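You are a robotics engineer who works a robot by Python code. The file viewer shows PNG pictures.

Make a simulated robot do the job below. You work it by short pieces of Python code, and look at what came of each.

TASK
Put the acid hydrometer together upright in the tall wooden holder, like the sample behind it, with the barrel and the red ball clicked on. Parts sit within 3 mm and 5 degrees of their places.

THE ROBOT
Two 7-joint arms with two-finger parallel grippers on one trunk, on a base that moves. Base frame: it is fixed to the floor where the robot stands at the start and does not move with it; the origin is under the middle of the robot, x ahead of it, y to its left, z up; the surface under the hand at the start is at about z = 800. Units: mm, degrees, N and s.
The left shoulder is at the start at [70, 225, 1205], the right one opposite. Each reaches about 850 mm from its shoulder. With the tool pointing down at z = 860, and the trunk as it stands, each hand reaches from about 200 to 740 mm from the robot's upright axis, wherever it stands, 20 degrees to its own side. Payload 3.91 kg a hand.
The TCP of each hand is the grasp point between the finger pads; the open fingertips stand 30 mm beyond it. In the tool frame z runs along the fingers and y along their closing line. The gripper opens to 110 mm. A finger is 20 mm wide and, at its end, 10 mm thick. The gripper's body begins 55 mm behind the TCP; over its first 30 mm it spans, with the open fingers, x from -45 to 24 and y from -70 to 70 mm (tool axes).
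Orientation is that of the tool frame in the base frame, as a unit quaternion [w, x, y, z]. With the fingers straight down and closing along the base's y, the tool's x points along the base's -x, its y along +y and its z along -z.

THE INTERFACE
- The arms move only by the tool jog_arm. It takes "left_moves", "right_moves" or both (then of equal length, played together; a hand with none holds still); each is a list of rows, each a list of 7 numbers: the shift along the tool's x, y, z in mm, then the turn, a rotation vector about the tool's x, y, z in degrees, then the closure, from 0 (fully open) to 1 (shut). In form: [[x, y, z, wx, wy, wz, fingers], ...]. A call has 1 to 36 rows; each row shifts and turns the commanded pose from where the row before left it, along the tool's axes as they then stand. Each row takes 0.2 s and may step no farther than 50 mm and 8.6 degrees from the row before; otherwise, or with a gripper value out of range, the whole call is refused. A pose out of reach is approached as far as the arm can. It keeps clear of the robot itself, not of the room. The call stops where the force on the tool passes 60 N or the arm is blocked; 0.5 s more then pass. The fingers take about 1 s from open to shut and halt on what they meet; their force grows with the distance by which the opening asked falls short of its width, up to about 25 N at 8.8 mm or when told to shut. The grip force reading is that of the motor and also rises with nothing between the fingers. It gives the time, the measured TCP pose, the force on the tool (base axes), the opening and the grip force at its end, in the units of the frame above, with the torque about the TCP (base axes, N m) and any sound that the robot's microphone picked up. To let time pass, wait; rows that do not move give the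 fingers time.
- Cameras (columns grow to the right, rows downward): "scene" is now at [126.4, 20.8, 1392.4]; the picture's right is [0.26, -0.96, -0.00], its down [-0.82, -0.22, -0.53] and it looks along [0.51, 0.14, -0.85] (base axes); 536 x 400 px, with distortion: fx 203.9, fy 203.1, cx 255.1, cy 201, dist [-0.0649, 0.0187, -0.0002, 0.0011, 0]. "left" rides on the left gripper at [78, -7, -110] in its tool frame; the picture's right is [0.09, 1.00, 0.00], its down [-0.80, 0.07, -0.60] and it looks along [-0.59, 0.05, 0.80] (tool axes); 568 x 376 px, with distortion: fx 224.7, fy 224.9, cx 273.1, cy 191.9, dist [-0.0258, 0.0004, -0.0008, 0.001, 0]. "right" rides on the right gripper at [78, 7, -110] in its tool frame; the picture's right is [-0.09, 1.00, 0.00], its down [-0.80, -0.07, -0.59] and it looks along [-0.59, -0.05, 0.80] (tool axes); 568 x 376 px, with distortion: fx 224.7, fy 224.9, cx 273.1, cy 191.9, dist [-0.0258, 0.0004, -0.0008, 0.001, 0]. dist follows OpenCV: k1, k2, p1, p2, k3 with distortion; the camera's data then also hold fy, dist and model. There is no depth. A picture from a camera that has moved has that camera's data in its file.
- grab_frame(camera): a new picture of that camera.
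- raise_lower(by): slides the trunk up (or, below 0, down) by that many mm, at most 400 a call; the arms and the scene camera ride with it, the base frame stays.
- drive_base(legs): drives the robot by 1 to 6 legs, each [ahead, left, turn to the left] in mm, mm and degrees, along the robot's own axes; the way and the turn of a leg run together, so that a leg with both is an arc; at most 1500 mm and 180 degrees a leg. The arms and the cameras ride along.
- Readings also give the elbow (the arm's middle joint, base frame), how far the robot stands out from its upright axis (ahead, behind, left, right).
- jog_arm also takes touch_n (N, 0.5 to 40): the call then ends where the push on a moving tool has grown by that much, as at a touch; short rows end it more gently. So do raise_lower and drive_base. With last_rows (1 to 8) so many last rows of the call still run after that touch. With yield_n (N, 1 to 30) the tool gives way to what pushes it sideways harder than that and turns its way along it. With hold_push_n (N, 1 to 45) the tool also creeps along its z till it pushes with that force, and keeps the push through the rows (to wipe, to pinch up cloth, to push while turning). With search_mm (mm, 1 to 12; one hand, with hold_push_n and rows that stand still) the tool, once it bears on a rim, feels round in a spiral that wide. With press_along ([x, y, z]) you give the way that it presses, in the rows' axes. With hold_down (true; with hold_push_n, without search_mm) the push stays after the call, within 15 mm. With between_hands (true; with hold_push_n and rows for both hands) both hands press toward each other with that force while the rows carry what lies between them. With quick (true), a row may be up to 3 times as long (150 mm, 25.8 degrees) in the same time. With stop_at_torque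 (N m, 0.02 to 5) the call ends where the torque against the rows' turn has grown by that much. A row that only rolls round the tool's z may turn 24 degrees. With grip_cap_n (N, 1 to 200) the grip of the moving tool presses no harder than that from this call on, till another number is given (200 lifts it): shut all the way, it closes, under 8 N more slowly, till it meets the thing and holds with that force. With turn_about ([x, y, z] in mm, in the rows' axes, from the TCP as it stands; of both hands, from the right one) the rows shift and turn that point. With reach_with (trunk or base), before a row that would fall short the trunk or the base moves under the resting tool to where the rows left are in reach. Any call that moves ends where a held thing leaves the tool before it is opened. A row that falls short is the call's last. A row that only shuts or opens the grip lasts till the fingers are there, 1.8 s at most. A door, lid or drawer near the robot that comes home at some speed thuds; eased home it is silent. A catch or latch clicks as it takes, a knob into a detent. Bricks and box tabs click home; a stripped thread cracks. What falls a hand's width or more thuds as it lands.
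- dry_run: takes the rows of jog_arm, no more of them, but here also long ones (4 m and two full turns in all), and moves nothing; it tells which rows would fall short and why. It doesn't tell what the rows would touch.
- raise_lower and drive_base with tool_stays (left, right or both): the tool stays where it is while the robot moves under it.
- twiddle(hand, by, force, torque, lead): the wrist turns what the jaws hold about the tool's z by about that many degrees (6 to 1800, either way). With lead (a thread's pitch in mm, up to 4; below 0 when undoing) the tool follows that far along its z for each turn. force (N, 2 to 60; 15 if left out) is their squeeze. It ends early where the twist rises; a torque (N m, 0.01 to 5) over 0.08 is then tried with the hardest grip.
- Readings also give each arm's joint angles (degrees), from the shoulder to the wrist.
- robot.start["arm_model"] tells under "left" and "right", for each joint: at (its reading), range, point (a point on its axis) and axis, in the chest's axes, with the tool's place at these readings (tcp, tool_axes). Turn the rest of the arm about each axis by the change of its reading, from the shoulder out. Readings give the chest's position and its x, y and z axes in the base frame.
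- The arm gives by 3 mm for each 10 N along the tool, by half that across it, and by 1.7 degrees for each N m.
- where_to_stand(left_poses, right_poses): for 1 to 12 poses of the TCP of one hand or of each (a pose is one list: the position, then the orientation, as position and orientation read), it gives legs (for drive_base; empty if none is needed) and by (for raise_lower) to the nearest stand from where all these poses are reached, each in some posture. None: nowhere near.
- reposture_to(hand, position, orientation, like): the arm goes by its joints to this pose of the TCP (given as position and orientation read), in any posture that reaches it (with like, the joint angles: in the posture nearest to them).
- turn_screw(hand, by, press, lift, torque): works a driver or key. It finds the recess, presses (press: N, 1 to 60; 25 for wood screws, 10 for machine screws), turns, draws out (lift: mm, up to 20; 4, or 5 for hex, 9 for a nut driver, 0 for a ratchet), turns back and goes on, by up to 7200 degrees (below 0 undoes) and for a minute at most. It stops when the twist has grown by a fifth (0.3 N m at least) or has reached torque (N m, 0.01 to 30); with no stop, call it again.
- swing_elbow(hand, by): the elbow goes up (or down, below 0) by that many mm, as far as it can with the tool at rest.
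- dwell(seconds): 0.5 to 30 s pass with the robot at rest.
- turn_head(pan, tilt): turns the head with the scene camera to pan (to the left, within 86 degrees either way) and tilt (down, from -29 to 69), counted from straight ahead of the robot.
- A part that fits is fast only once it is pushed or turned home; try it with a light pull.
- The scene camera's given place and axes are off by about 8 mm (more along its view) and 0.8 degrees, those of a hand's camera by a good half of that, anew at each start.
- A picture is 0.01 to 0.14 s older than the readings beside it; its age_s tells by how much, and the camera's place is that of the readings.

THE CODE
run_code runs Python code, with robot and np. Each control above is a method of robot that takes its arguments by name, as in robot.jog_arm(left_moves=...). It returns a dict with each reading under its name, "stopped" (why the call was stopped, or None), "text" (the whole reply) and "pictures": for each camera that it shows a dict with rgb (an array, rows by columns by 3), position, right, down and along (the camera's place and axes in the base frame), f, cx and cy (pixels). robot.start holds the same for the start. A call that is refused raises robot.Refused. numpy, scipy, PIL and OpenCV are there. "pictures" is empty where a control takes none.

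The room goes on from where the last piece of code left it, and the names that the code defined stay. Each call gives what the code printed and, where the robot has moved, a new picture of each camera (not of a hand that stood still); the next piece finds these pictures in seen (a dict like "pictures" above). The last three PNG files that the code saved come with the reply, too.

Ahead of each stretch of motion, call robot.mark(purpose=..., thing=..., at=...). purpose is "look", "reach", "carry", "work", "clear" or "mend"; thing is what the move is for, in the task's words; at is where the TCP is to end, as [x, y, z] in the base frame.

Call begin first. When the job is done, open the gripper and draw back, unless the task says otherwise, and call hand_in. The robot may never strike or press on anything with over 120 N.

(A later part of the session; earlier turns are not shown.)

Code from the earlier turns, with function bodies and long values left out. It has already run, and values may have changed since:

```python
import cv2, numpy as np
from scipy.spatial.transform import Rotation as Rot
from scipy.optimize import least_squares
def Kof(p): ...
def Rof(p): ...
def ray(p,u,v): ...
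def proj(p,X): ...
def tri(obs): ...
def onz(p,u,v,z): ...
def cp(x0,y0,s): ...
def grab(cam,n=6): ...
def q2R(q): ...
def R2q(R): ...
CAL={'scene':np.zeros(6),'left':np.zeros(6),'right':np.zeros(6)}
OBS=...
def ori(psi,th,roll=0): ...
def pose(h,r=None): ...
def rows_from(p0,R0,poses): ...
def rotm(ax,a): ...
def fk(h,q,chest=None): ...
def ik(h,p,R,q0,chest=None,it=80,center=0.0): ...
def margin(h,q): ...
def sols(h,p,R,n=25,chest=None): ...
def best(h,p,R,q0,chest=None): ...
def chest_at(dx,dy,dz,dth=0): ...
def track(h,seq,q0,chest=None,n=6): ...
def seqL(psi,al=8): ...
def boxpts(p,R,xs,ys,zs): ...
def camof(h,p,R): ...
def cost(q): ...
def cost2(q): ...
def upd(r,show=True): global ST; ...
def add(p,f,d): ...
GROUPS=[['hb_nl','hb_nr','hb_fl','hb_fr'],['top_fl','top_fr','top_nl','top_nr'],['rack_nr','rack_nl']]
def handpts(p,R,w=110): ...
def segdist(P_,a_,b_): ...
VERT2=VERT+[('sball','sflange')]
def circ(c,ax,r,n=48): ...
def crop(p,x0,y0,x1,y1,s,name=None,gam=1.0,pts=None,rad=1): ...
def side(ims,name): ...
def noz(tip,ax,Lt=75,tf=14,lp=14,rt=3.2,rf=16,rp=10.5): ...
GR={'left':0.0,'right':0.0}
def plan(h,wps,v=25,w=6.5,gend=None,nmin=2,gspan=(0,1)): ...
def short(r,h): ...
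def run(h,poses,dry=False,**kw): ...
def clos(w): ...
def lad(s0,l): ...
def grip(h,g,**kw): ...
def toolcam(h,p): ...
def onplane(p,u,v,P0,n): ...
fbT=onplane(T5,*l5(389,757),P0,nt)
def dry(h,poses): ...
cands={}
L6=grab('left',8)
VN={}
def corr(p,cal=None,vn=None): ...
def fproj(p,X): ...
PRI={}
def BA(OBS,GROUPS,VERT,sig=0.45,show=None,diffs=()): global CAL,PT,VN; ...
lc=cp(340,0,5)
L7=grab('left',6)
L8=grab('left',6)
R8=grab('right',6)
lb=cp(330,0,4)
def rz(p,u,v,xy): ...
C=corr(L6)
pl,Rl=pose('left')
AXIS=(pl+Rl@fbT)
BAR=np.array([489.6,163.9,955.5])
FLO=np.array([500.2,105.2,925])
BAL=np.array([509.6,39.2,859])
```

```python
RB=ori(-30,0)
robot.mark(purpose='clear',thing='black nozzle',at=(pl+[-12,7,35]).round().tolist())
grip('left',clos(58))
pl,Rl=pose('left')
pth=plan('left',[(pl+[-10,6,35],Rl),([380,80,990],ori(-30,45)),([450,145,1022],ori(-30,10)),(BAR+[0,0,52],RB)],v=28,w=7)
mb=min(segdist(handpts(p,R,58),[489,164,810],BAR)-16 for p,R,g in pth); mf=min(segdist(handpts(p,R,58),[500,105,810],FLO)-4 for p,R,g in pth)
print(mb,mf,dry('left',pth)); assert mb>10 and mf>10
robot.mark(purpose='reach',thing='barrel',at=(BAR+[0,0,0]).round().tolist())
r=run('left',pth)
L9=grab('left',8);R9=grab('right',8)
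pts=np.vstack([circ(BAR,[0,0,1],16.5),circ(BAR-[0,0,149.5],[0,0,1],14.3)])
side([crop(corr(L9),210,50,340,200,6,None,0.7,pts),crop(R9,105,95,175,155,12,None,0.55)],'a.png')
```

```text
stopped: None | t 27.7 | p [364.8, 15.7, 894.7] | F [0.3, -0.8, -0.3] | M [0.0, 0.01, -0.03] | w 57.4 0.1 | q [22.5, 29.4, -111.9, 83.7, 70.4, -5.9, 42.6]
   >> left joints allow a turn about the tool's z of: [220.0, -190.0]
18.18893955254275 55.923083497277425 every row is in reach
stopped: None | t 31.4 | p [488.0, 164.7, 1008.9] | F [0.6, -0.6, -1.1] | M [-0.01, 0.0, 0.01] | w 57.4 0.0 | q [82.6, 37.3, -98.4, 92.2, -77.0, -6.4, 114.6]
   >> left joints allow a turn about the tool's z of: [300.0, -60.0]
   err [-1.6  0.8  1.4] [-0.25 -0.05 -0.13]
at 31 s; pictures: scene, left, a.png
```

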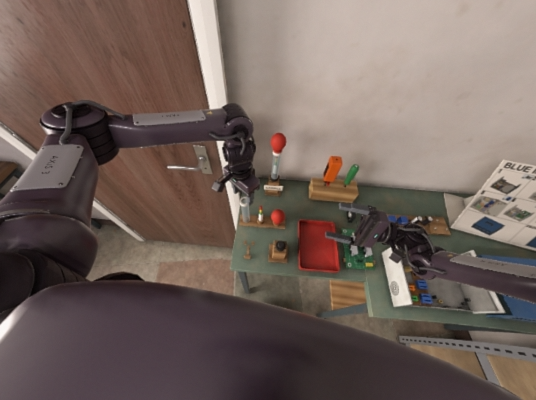

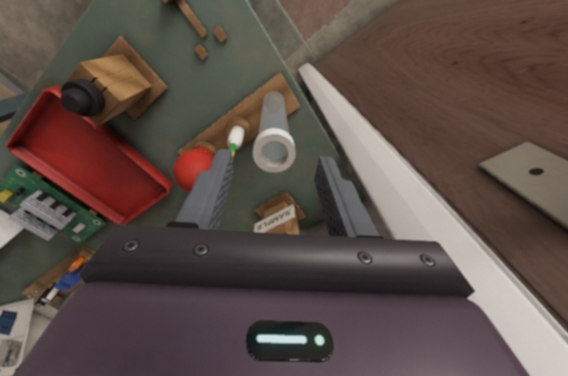

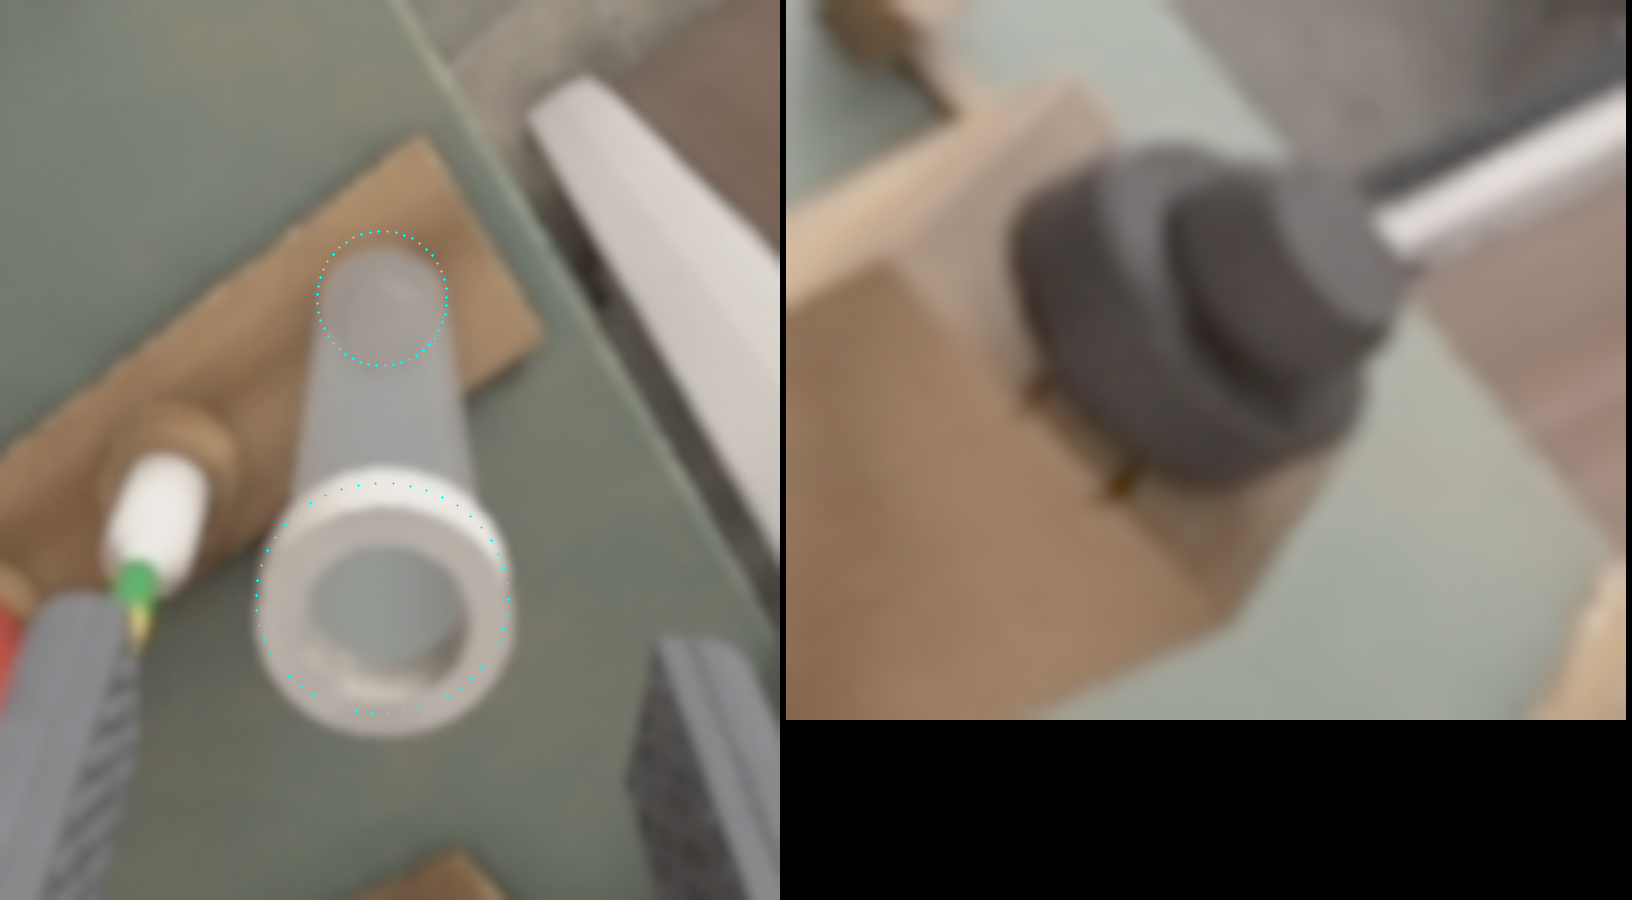

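```python
l9=cp(210,50,6); r9=cp(105,95,12)
add(L9,l9,{'barreltop':(385,621),'rack_nl':(420,135),'barrelbot':(383,310)})
add(R9,r9,{'plug':(1341-786,248),'top_fr':(1232-786,627),'top_nr':(883-786,258),'top_nl':(1070-786,78)})
crop(corr(L9),50,25,180,135,8,'b.png',0.55,[PT[k] for k in GROUPS[0]+GROUPS[1]],2)
OBS.pop('plug')
BA(OBS,GROUPS,VERT2,show=['hole','floattop','barreltop','barrelbot','ball'])
print(VN[id(L9)])
pl,Rl=pose('left'); T9=toolcam('left',L9)
bt=onplane(T9,*l9(385,621),np.array([0,0,pl[2]-955]),np.array([0,0,1.])); print(bt,pl+Rl@bt)
print([np.linalg.norm(onplane(T9,*l9(u,v),bt,np.array([0,0,1.]))-bt) for u,v in[(254,612),(517,622),(385,506),(385,738),(304,615),(470,622)]])
```

```text
cost 66.4 n 190 {'scene': [-1.16, -1.73, 1.16, -0.39, 0.17, -0.33], 'left': [0.17, -1.29, 1.62, 0.08, 0.06, -0.37], 'right': [1.32, 2.63, -3.52, 0.03, 0.35, -0.07]}
hole [384.72   6.6  879.75] [0.87 1.24 0.91] [(0.7, 0.1), (0.1, 0.1), (-0.0, -0.2), (0.4, 0.8), (0.0, -0.0), (0.4, 0.1), (0.3, -0.9), (0.3, 0.2)]
floattop [500.41 104.4  924.59] [0.93 1.3  0.99] [(0.1, 0.1), (-0.2, 0.1), (0.1, -0.1), (-0.2, 0.2), (0.2, 0.2), (-0.0, -0.0), (-0.1, -0.2), (0.4, 0.2)]
barreltop [489.82 163.2  954.23] [0.93 1.33 1.21] [(-0.5, 0.5), (-0.2, 0.4), (0.3, -0.3), (-0.3, 0.2), (-0.1, 0.2), (-0.2, 0.2), (-0.1, -0.2)]
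barrelbot [489.58 163.07 805.52] [1.03 1.4  2.7 ] [(0.0, -0.1), (0.7, -0.2), (-0.1, 0.5)]
ball [509.84  38.38 861.31] [1.16 1.42 1.67] [(0.0, -0.4), (0.2, -0.5), (0.0, 0.2), (-0.2, 0.1), (0.1, 0.1)]
[-0.19 -1.14 -0.28 -0.17  0.01 -0.02]
[-4.01 -2.03 53.9 ] [490.49 160.7  955.02]
[np.float64(17.322006745573912), np.float64(17.48848554972904), np.float64(15.936489012221063), np.float64(18.13238281708175), np.float64(10.730300311705046), np.float64(11.260255829441853)]
at 31 s; pictures: b.png
```

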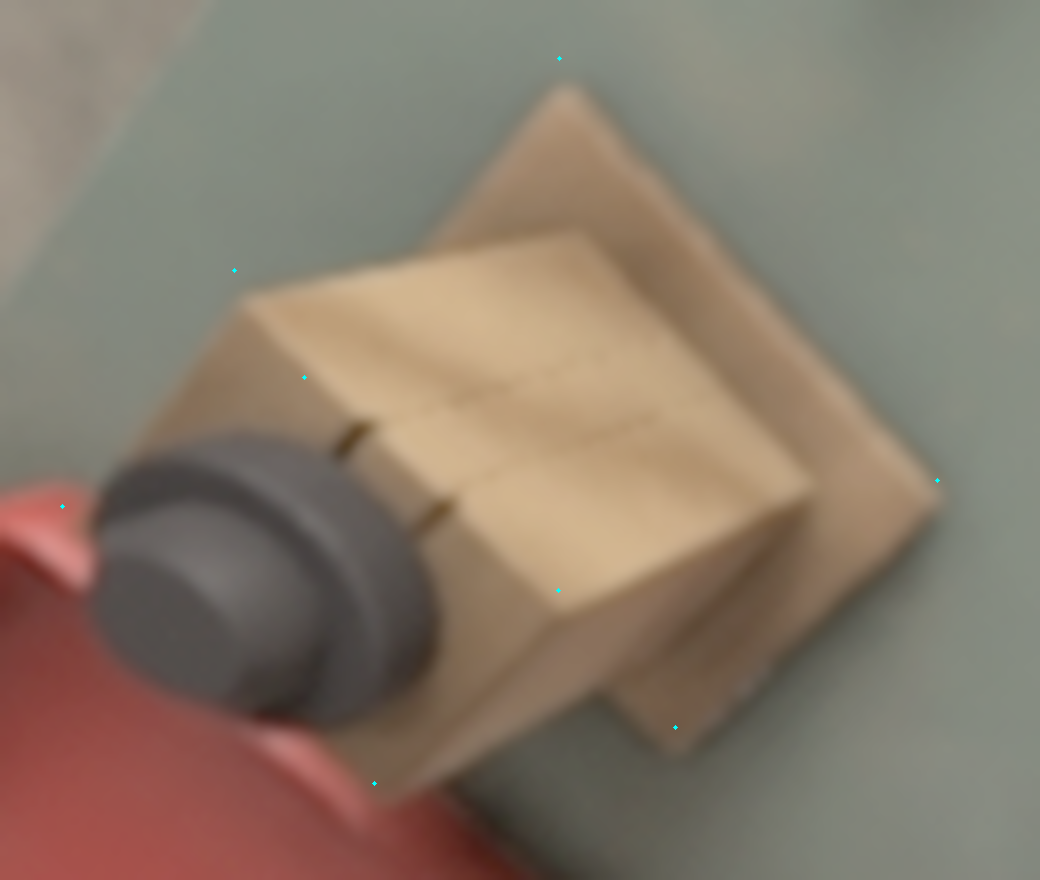

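```python
l9b=cp(50,25,8)
add(L9,l9b,{'hb_nl':(566,85),'hb_fl':(937,497),'top_nl':(243,302),'top_fl':(562,612),'top_fr':(385,806),'hb_fr':(680,752)})
pl,Rl=pose('left')
tg=pl+Rl@[-4.7,-2.0,51]
r=run('left',plan('left',[(pl+Rl@[-4.2,-1.8,22],RB),(tg,RB)],v=16),touch_n=4)
L10=grab('left',8); T10=toolcam('left',L10)
pts=np.vstack([circ([0,0,3],[0,0,1],17),circ([0,0,153],[0,0,1],14.3),[[x,y,30] for x in(-10,10) for y in(-30,30)]])
crop(T10,210,80,340,250,6,'a.png',0.7,pts)
```

```text
stopped: None | t 33.9 | p [491.6, 161.3, 957.7] | F [0.0, 1.4, 0.2] | M [0.04, 0.01, -0.05] | w 57.4 0.1 | q [79.8, 33.8, -104.0, 86.5, -69.3, -7.3, 112.3]
   >> left joints allow a turn about the tool's z of: [300.0, -60.0]
   err [ 0.49  0.91 -0.22] [-0.25 -0.05 -0.13]
at 34 s; pictures: scene, left, a.png
```

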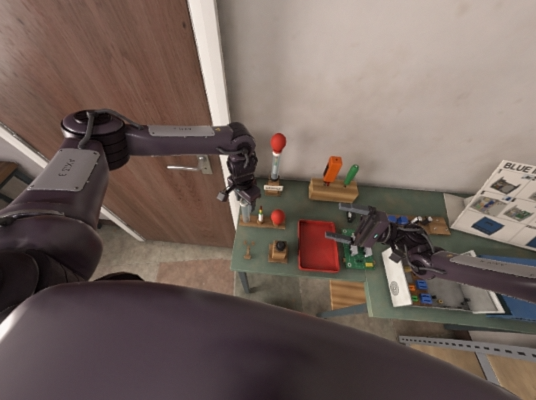

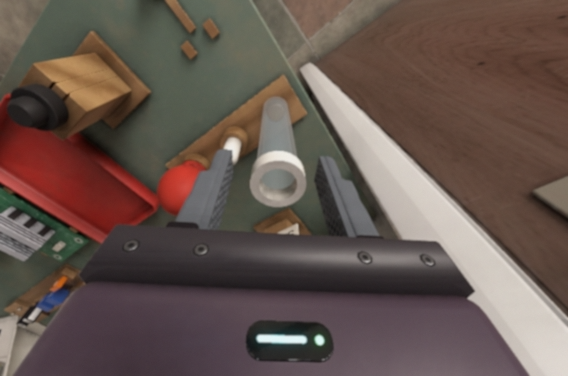

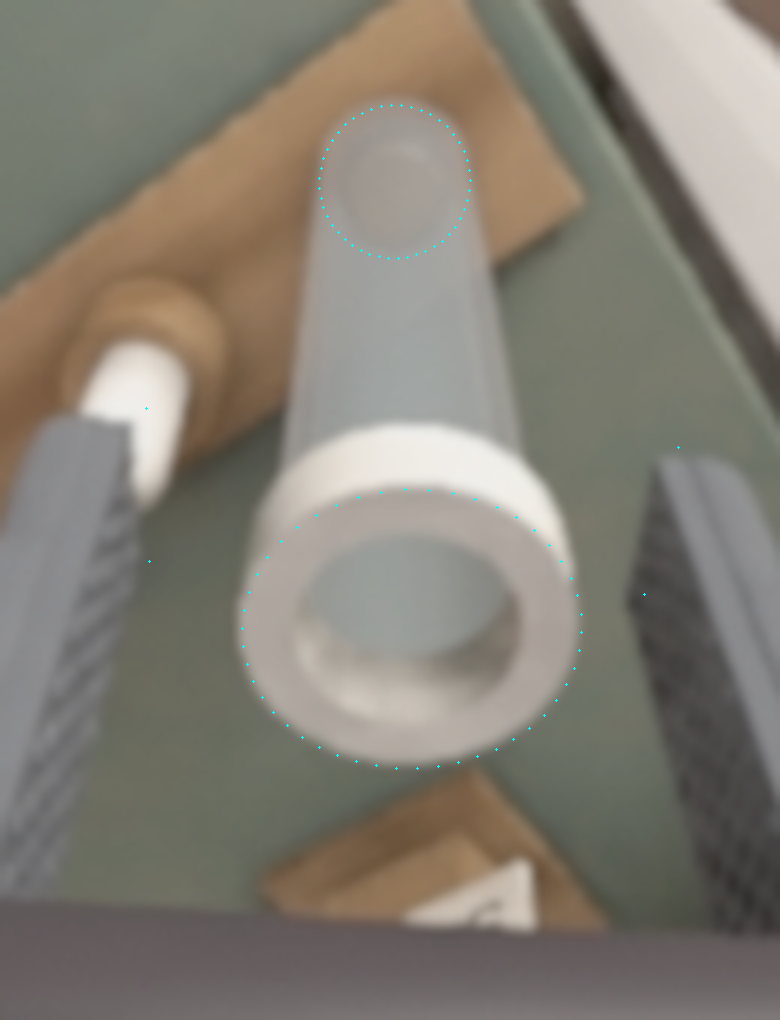

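```python
l10=cp(210,80,6); fa=cp(160,130,12); fb_=cp(335,140,12)
FING=[([10,-56.3,30],fa(398,205)),([-10,-56.3,30],fa(438,515)),([10,56.3,30],fb_(264,228)),([-10,56.3,30],fb_(176,512)),
      ([10,-29.9,30],l10(130,423)),([10,29.9,30],l10(659,456)),([-10,29.9,30],l10(629,598))]
TC=camof('left',np.zeros(3),np.eye(3))
# mean nominal mount over several readings
print(TC['position'],TC['right'],TC['along'])
src=BA.__code__
import inspect
def BA(OBS,GROUPS,VERT,sig=0.45,show=None,diffs=()):
    global CAL,PT,VN
    names=list(OBS); X0=[PT[k] if k in PT else (PRI[k][0] if k in PRI else tri([(corr(p),u,v) for p,u,v in OBS[k]])[0]) for k in names]
    cams=['scene','left','right']; views={}
    for i,k in enumerate(names):
        for p,u,v in OBS[k]: views.setdefault(id(p),[p,[],[]]); views[id(p)][1].append(i); views[id(p)][2].append((u,v))
    vid=list(views); nv=len(vid); o=18+6*nv; ix={k:i for i,k in enumerate(names)}
    FX=np.array([x for x,_ in FING],float); FU=np.array([u for _,u in FING])
    def f(x):
        cal={c:x[6*i:6*i+6] for i,c in enumerate(cams)}; vn={v:x[18+6*i:24+6*i] for i,v in enumerate(vid)}; X=x[o:].reshape(-1,3); r=[]
        for v in vid:
            p,idx,uv=views[v]; r.append(((fproj(corr(p,cal,vn),X[idx])-uv)/sig).ravel())
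            r.append(vn[v]/np.array([1.3,1.3,1.3,.25,.25,.25]))
        r.append(((fproj(corr(TC,cal,{}),FX)-FU)/0.5).ravel())
        for c in cams: r.append(cal[c]/((1 if c=='scene' else .55)*np.array([4,4,7,.5,.5,.5])))
        for g in GROUPS: z=X[[ix[k] for k in g],2]; r.append((z-z.mean())/0.2)
        for k1,k2 in VERT: r.append((X[ix[k1]]-X[ix[k2]])[:2]/0.5)
        for k,(m,sd) in PRI.items():
            if k in ix: r.append((X[ix[k]]-m)/sd)
        return np.concatenate(r)
    x0=np.concatenate([CAL[c] for c in cams]+[VN.get(v,np.zeros(6)) for v in vid]+X0)
    s=least_squares(f,x0,loss='soft_l1',f_scale=2,x_scale='jac')
    CAL={c:s.x[6*i:6*i+6] for i,c in enumerate(cams)}; VN={v:s.x[18+6*i:24+6*i] for i,v in enumerate(vid)}; PT=dict(zip(names,s.x[o:].reshape(-1,3)))
    Cv=np.linalg.inv(s.jac.T@s.jac); sd=np.sqrt(np.diag(Cv)); print('cost',round(s.cost,1),'n',len(s.fun)-len(s.x),{c:CAL[c].round(2).tolist() for c in cams},'fing',(fproj(corr(TC),FX)-FU).round(1).tolist())
    for k in (names if show is None else show):
        i=ix[k]; print(k,PT[k],sd[o+3*i:o+3+3*i],[tuple(np.round(proj(corr(p),PT[k])[0]-[u,v],1).tolist()) for p,u,v in OBS[k]])
    for k1,k2 in diffs:
        A=np.zeros((3,len(s.x))); A[:,o+3*ix[k1]:o+3*ix[k1]+3]=np.eye(3); A[:,o+3*ix[k2]:o+3*ix[k2]+3]=-np.eye(3)
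        print(k1,'-',k2,PT[k1]-PT[k2],'+-',np.sqrt(np.diag(A@Cv@A.T)))
OBS['barreltop']=[o for o in OBS['barreltop'] if o[0] is not L9]
add(L9,l9,{'barreltop':(385,626)}); 
BA(OBS,GROUPS,VERT2,show=['hole','floattop','barreltop','barrelbot','ball'])
def fitcirc(p,uvs,r=None,z=None,c0=None):
    """level circle (normal z of p's frame) from outline points"""
    def f(x):
        zz=x[2] if z is None else z; rr=r if r is not None else x[2]
        return [np.linalg.norm(onz(p,u,v,zz)[:2]-x[:2])-rr for u,v in uvs]
    s=least_squares(f,c0); return s.x,np.abs(s.fun).max()
T10=toolcam('left',L10)
ring=[l10(*q) for q in[(236,622),(582,632),(410,486),(408,769),(290,728),(530,730),(300,525),(520,522)]]
print(fitcirc(T10,ring,r=17,c0=[0,0,3]),fitcirc(T10,ring,z=3,c0=[0,0,17]))
bot=[l10(*q) for q in[(395,96),(316,175),(474,180),(340,118),(452,120)]]
print(fitcirc(T10,bot,z=153,c0=[0,0,14]))
```

```text
[  77.32  -10.   -109.65] [ 0.09  1.   -0.  ] [-0.59  0.05  0.8 ]
cost 75.7 n 216 {'scene': [-1.98, -1.49, -0.42, -0.37, 0.24, -0.33], 'left': [1.6, -2.24, 0.17, 0.1, -0.02, -0.46], 'right': [1.04, 1.84, -3.89, 0.01, 0.3, -0.06]} fing [[-0.4, 0.0], [-0.1, -0.3], [0.5, -0.1], [-0.3, 0.0], [0.7, -0.7], [0.2, 0.1], [-0.3, 0.7]]
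hole [383.89   7.94 878.98] [0.79 0.73 0.83] [(0.7, 0.1), (0.2, 0.1), (-0.0, -0.1), (0.4, 0.8), (0.0, -0.0), (0.4, 0.2), (0.3, -0.9), (0.3, 0.2)]
floattop [499.91 105.94 924.06] [0.88 0.71 0.83] [(0.2, 0.1), (-0.2, 0.1), (0.0, -0.1), (-0.2, 0.3), (0.2, 0.2), (-0.1, -0.0), (-0.1, -0.1), (0.4, 0.1)]
barreltop [489.39 164.95 954.03] [0.89 0.69 1.03] [(-0.5, 0.4), (-0.2, 0.6), (0.3, -0.2), (-0.3, 0.3), (-0.1, 0.1), (-0.2, 0.2), (-0.1, -0.4)]
barrelbot [489.18 164.92 804.27] [0.99 0.78 2.64] [(0.1, -0.1), (0.7, -0.3), (-0.1, 0.5)]
ball [509.33  39.92 860.61] [1.15 0.94 1.6 ] [(0.0, -0.4), (0.1, -0.4), (0.0, 0.1), (-0.2, 0.0), (0.1, 0.1)]
(array([2.44, 1.26, 1.3 ]), np.float64(0.3193972153372471)) (array([ 1.25,  1.41, 17.26]), np.float64(0.3269584356500772))
(array([ 2.48,  1.79, 15.04]), np.float64(0.08700570381673955))
at 34 s; pictures: none, as the robot has not moved
```

```python
def camof(h,p,R):
    sg=1 if h=='right' else -1
    Rz=Rot.from_euler('z',sg*5.1,degrees=True).as_matrix(); t=np.radians(36.5)
    cam=dict(robot.start['pictures'][h]); cam['cam']=h
    cam['position']=np.array(p)+R@np.array([78,sg*7,-110.])
    cam['right']=R@Rz@[0,1,0]; cam['down']=R@Rz@[-np.cos(t),0,-np.sin(t)]; cam['along']=R@Rz@[-np.sin(t),0,np.cos(t)]
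    return cam
TC=camof('left',np.zeros(3),np.eye(3)); print(TC['right'],TC['down'],TC['along'])
BA(OBS,GROUPS,VERT2,show=['hole','floattop','barreltop','barrelbot','ball'])
def toolcam(h,p):
    c=camof(h,np.zeros(3),np.eye(3)); c['rgb']=p['rgb']; return corr(c,None,{})
T10=toolcam('left',L10)
print(fitcirc(T10,ring,r=17,c0=[0,0,3]),fitcirc(T10,ring,z=3,c0=[0,0,17]))
print(fitcirc(T10,bot,z=153,c0=[0,0,14]))
pl,Rl=pose('left'); c=camof('left',pl,Rl); print(c['position'],L10['position'],np.degrees(Rot.from_matrix(Rof(c).T@Rof(L10)).as_rotvec()))
```

```text
[0.09 1.   0.  ] [-0.8   0.07 -0.59] [-0.59  0.05  0.8 ]
cost 74.1 n 216 {'scene': [-0.89, -1.22, -0.0, -0.35, 0.15, -0.36], 'left': [-1.09, -1.91, 0.71, 0.09, 0.09, -0.5], 'right': [0.73, 2.11, -4.97, 0.04, 0.35, -0.07]} fing [[-0.4, 0.0], [-0.2, -0.3], [0.4, -0.1], [-0.3, 0.1], [0.6, -0.7], [0.1, 0.1], [-0.4, 0.7]]
hole [383.57   5.69 879.61] [0.77 0.72 0.81] [(0.7, 0.1), (0.1, 0.1), (-0.0, -0.1), (0.4, 0.8), (0.1, -0.0), (0.4, 0.1), (0.3, -0.9), (0.3, 0.1)]
floattop [499.37 103.43 924.63] [0.86 0.71 0.82] [(0.1, 0.1), (-0.2, 0.1), (0.1, -0.2), (-0.2, 0.2), (0.2, 0.2), (0.0, -0.0), (-0.1, -0.2), (0.4, 0.1)]
barreltop [489.   162.21 954.36] [0.86 0.69 1.02] [(-0.5, 0.4), (-0.2, 0.5), (0.3, -0.2), (-0.3, 0.2), (-0.1, 0.1), (-0.1, 0.2), (-0.1, -0.4)]
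barrelbot [488.77 162.14 805.01] [0.97 0.78 2.64] [(0.0, -0.1), (0.7, -0.3), (-0.1, 0.5)]
ball [508.75  37.41 861.3 ] [1.13 0.94 1.59] [(0.0, -0.4), (0.2, -0.5), (0.0, 0.2), (-0.2, 0.0), (0.1, 0.1)]
(array([2.39, 1.38, 1.37]), np.float64(0.3258527567217975)) (array([ 1.25,  1.52, 17.25]), np.float64(0.3332632744070061))
(array([ 2.67,  1.63, 15.04]), np.float64(0.08478801523747315))
[ 420.53  194.88 1067.49] [ 419.6  193.1 1067.9] [-0.04 -0.01 -0.06]
at 34 s; pictures: none, as the robot has not moved
```

```python
r=upd(robot.jog_arm(left_moves=[[1.3,1.5,0,0,0,0,clos(50)],[0,0,0,0,0,0,1.0]]),False); GR['left']=1.0; short(r,'left')
L11=grab('left',8); T11=toolcam('left',L11)
pts=np.vstack([circ([0,0,2.5],[0,0,1],17.2),circ([0,0,152.5],[0,0,1],15)])
crop(T11,210,80,340,250,6,'a.png',0.7,pts)
```

```text
stopped: None | t 35.3 | p [491.4, 163.5, 957.8] | F [-0.4, 0.7, -0.3] | M [0.0, -0.01, 0.02] | w 33.2 24.7 | q [79.8, 33.9, -104.1, 86.4, -69.8, -7.3, 112.2]
   >> left joints allow a turn about the tool's z of: [300.0, -60.0]
at 35 s; pictures: scene, left, a.png
```

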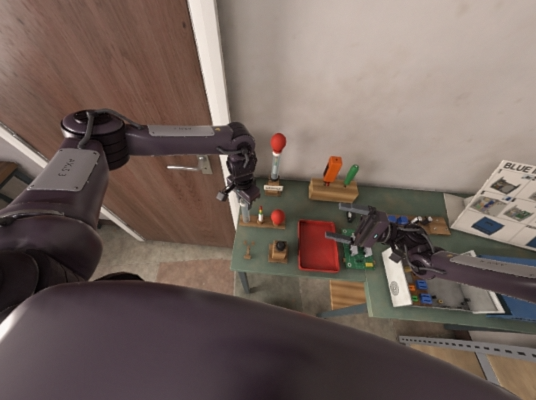

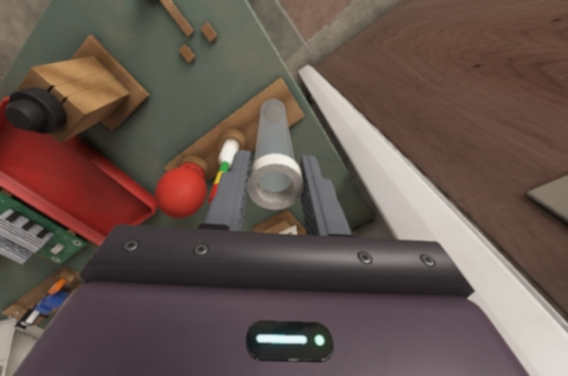

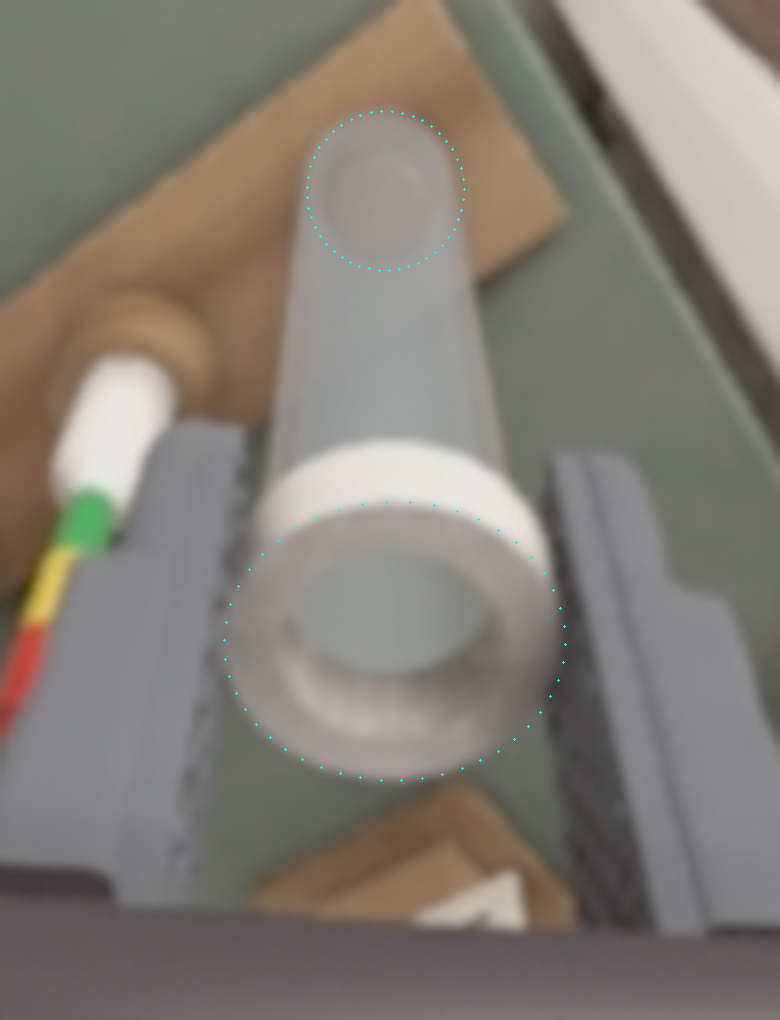

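```python
pl,Rl=pose('left'); print(np.mean([PT[k] for k in GROUPS[1]],0))
tg=np.array([386,6.3,1067])
pth=plan('left',[(pl+[0,0,35],RB),([462,135,1055],RB),([410,45,1077],RB),(tg,RB)],v=24)
for p,R,g in pth:
    B=np.array([p+R@[0,0,z] for z in np.linspace(0,152.5,16)]); print(p.round(),round(segdist(B,[500,104,806],[500,104,925])-15-8.5),end=' | ')
print(dry('left',pth))
robot.mark(purpose='carry',thing='barrel',at=[386,6,1046])
r=run('left',pth)
L12=grab('left',8); R12=grab('right',8); T12=toolcam('left',L12)
side([crop(T12,235,65,315,145,10,None,0.6,circ([0,0,152.5],[0,0,1],15)),crop(R12,115,85,195,155,10,None,0.6)],'a.png')
```

```text
[384.47   5.37 880.02]
[491. 164. 965.] 37 | [491. 164. 985.] 37 | [ 489.  162. 1008.] 35 | [ 480.  153. 1031.] 30 | [ 467.  141. 1050.] 26 | [ 456.  127. 1059.] 26 | [ 445.  108. 1067.] 32 | [ 433.   86. 1072.] 46 | [ 421.   64. 1076.] 66 | [ 408.   42. 1077.] 87 | [ 396.   22. 1073.] 109 | [ 389.   10. 1069.] 122 | [ 386.    6. 1067.] 127 | every row is in reach
stopped: None | t 38.4 | p [386.1, 4.9, 1066.2] | F [-0.8, 0.1, -0.9] | M [-0.01, -0.03, 0.02] | w 33.2 24.9 | q [100.9, 13.8, -109.2, 108.3, -70.9, 4.5, 153.8]
   >> left joints allow a turn about the tool's z of: [350.0, -20.0]
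   err [ 0.1 -1.4 -0.8] [ 0.08 -0.14  0.34]
at 38 s; pictures: scene, left, a.png
```

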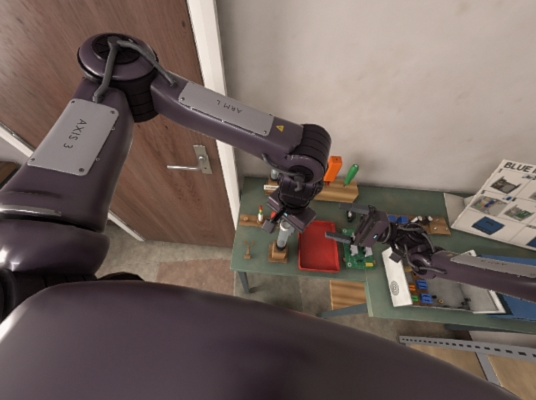

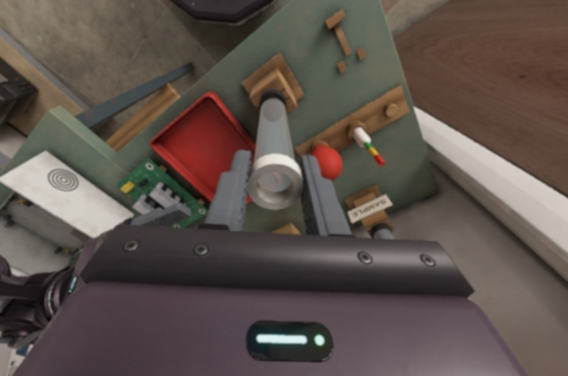

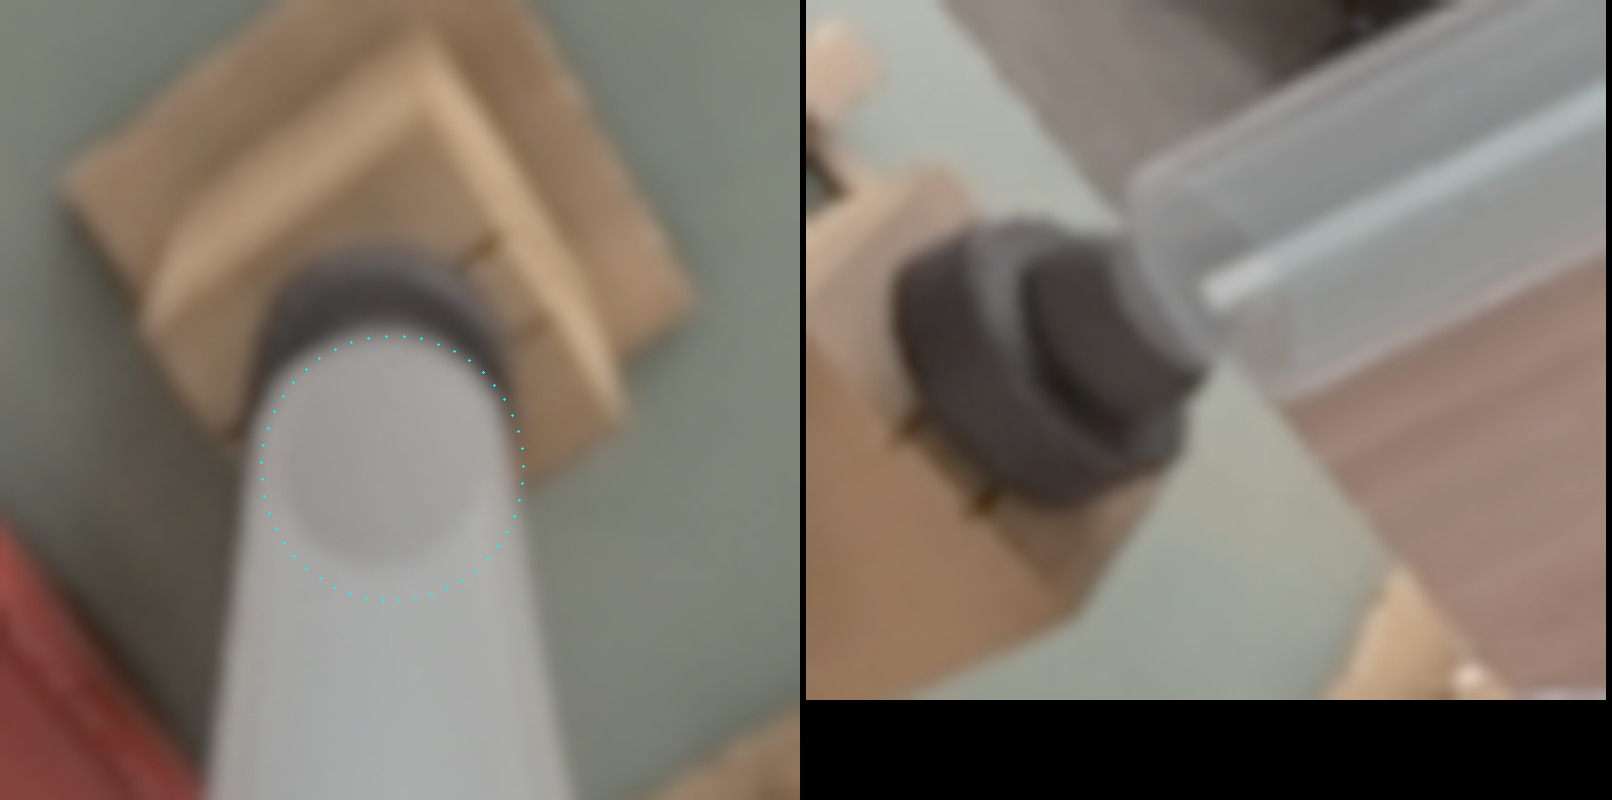

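```python
l12=cp(235,65,10); r12=cp(115,85,10)
pl,Rl=pose('left')
bb=fitcirc(T12,[l12(*q) for q in[(383,321),(300,352),(465,352),(262,405),(497,400)]],z=152.5,c0=[0,0,15]); print('barrel',bb)
zf=pl[2]-879.5
ff=fitcirc(T12,[l12(*q) for q in[(380,240),(300,272),(460,270),(258,340),(503,335)]],z=zf,c0=[0,0,16]); print('flange bottom',ff)
hc=[onz(T12,*l12(*q),zf) for q in[(143,330),(622,420)]]; print('holder centre',np.mean(hc,0),np.linalg.norm(hc[0]-hc[1]))
C=corr(R12); ax0=np.array([384.5,5.5])
print('flange',[rz(C,*r12(u-806,v),ax0) for u,v in[(915,250),(960,226),(1095,499),(1150,472)]])
print('plug',[rz(C,*r12(u-806,v),ax0) for u,v in[(1050,247),(1165,408)]])
print('barrel',[rz(C,*r12(u-806,v),ax0) for u,v in[(1160,160),(1300,88),(1450,8),(1300,398),(1450,332),(1600,262)]])
pts=np.vstack([circ(np.r_[ax0,879.5],[0,0,1],16.5),circ(np.r_[ax0,893.5],[0,0,1],16.5),circ(np.r_[ax0,904],[0,0,1],9.5),circ(np.r_[ax0,914],[0,0,1],15)])
crop(C,115,85,195,155,12,'a.png',0.6,pts)
crop(C,110,20,290,160,6,'b.png',0.7)
```

```text
barrel (array([ 2.02, -1.46, 14.39]), np.float64(0.1037462082289835))
flange bottom (array([ 1.49, -1.34, 16.04]), np.float64(0.09449731539979567))
holder centre [  1.67  -0.83 186.7 ] 61.6033669179599
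flange [(17.5, 881.1), (17.5, 888.2), (-15.7, 881.6), (-15.6, 890.5)]
plug [(11.3, 896.4), (-9.8, 897.1)]
barrel [(14.2, 915.4), (14.2, 935.7), (14.5, 956.8), (-15.3, 914.0), (-15.7, 936.1), (-15.7, 957.6)]
at 38 s; pictures: a.png, b.png
```

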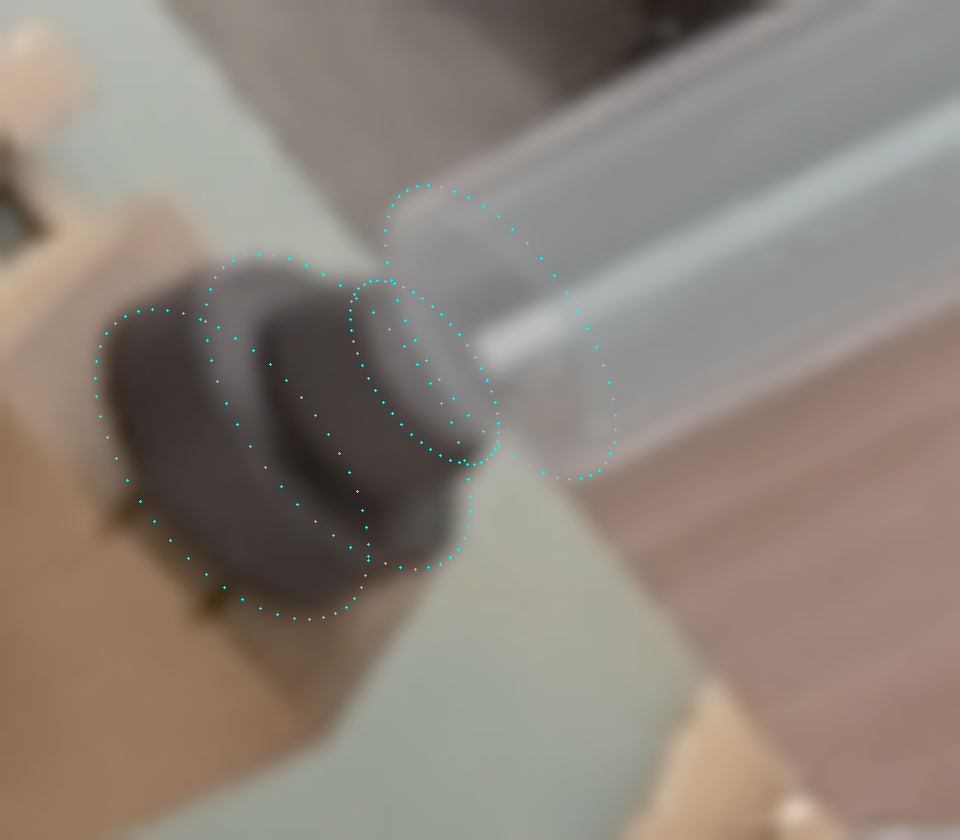

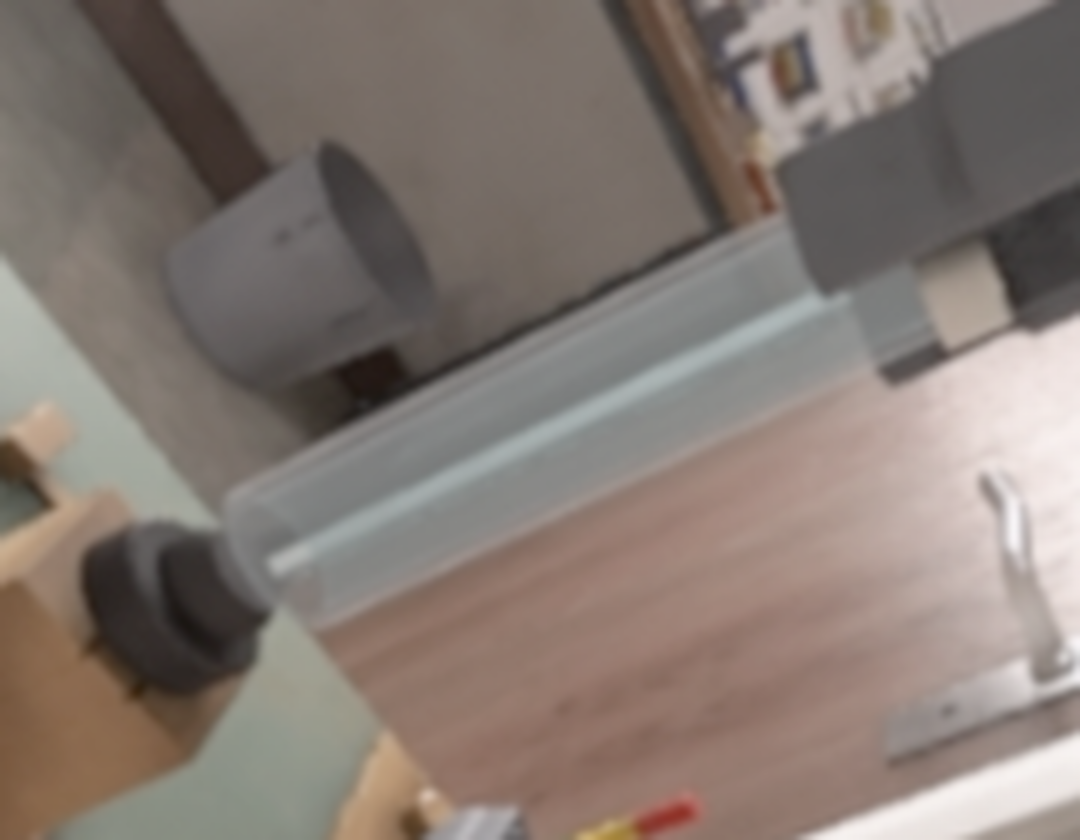

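```python
pl,Rl=pose('left')
c=pl+[-0.9,0.6,0]
pth=[(c+[0,0,-z],Rl,1.0) for z in (2.5,6,9,11.5,14,16,18,20,22)]
robot.mark(purpose='work',thing='barrel',at=[385,6,1046])
r=run('left',pth,touch_n=5)
R13=grab('right',8); L13=grab('left',6)
side([crop(L13,235,65,315,145,10,None,0.6),crop(R13,115,85,195,155,10,None,0.6)],'a.png')
```

```text
stopped: stopped in row 9 (left hand): the force on the tool changed by as much as was asked; the commanded pose now lies on the row's line, as far along as the tool got | t 41.0 | p [385.0, 6.1, 1046.4] | F [-0.8, -0.6, -0.7] | M [0.01, 0.01, 0.0] | w 33.2 24.5 | q [98.6, 13.2, -110.7, 107.0, -69.7, 2.2, 153.1]
   >> left joints allow a turn about the tool's z of: [340.0, -20.0] / heard: snap / stopped in row 9 (left hand): the force on the tool changed by as much as was asked; the commanded pose now lies on the row's line, as far along as the tool got
   err [-0.2  0.6  2.2] [0. 0. 0.]
at 41 s; pictures: scene, left, a.png
```

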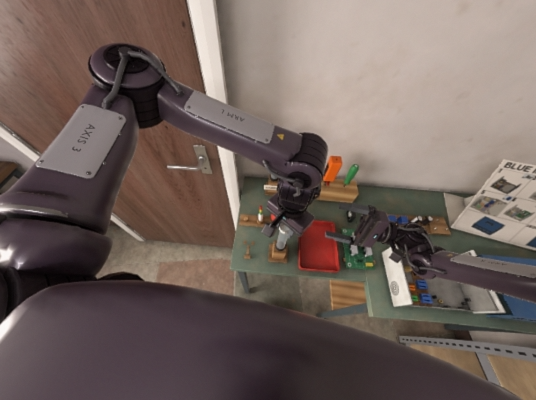

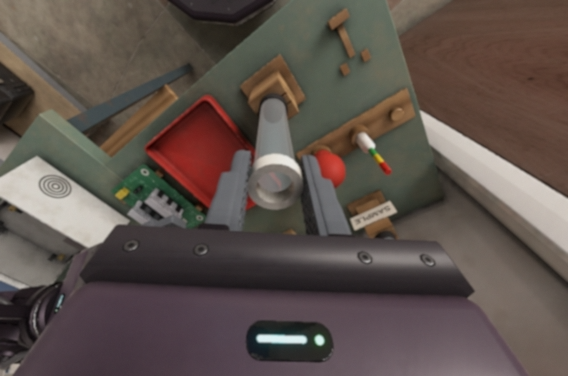

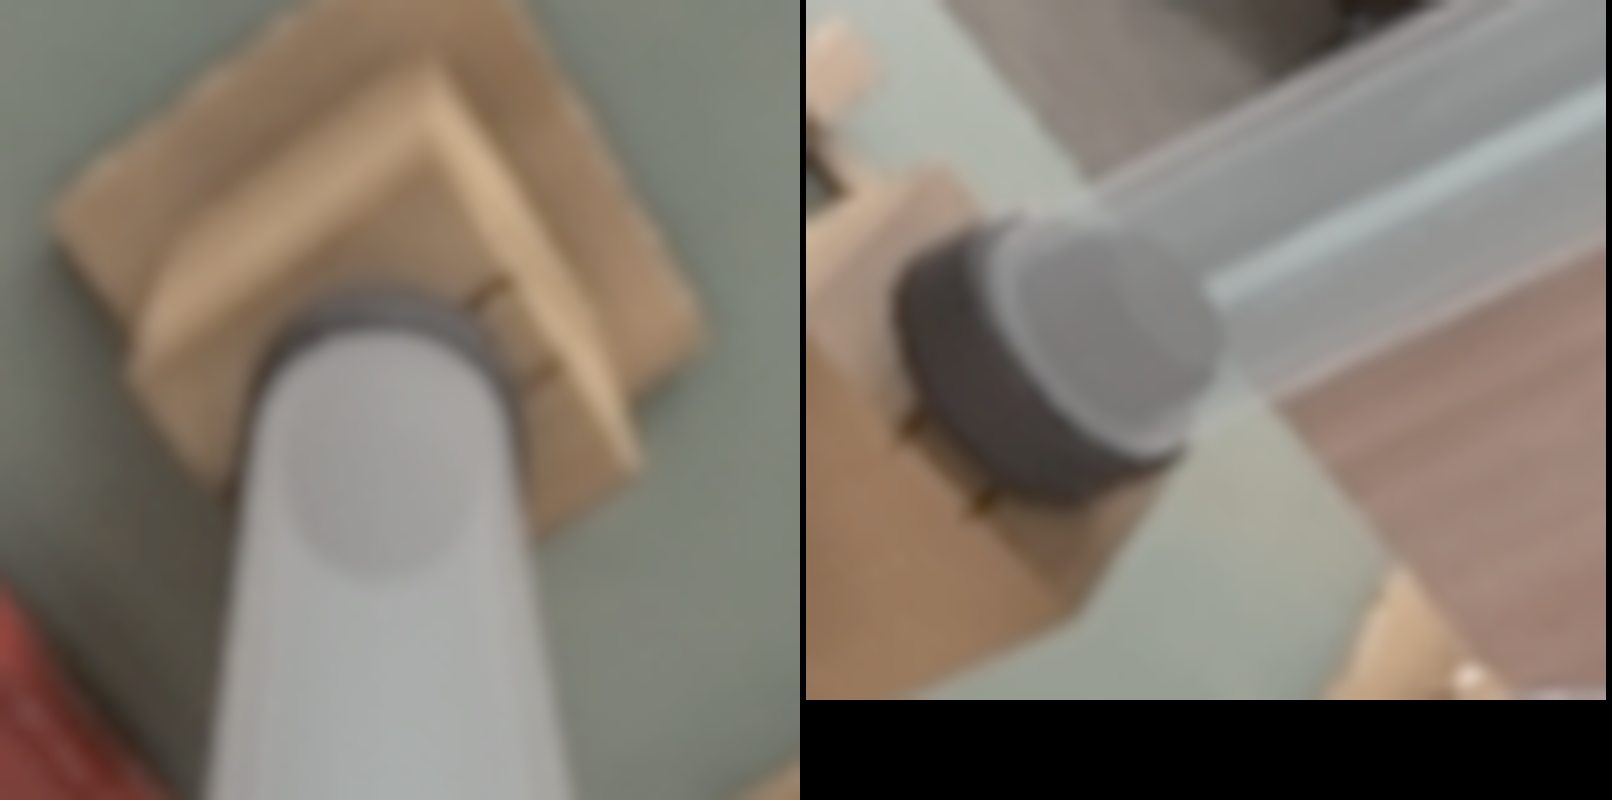

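```python
pl,Rl=pose('left'); pSeat=pl.copy()
robot.mark(purpose='work',thing='barrel',at=(pl+[0,0,5]).round().tolist())
r=run('left',[(pl+[0,0,z],Rl,1.0) for z in (2,4,5)],touch_n=6)
R14=grab('right',8)
side([crop(R13,115,85,195,155,10,None,0.6),crop(R14,115,85,195,155,10,None,0.6)],'a.png')
```

```text
stopped: None | t 41.7 | p [385.5, 5.5, 1050.6] | F [1.0, 1.0, -1.5] | M [0.07, -0.03, 0.01] | w 33.2 25.2 | q [99.0, 13.2, -110.3, 107.2, -70.1, 2.6, 153.3]
   >> left joints allow a turn about the tool's z of: [350.0, -20.0]
   err [ 0.5 -0.6 -0.8] [ 0.08 -0.14  0.  ]
at 42 s; pictures: scene, left, a.png
```

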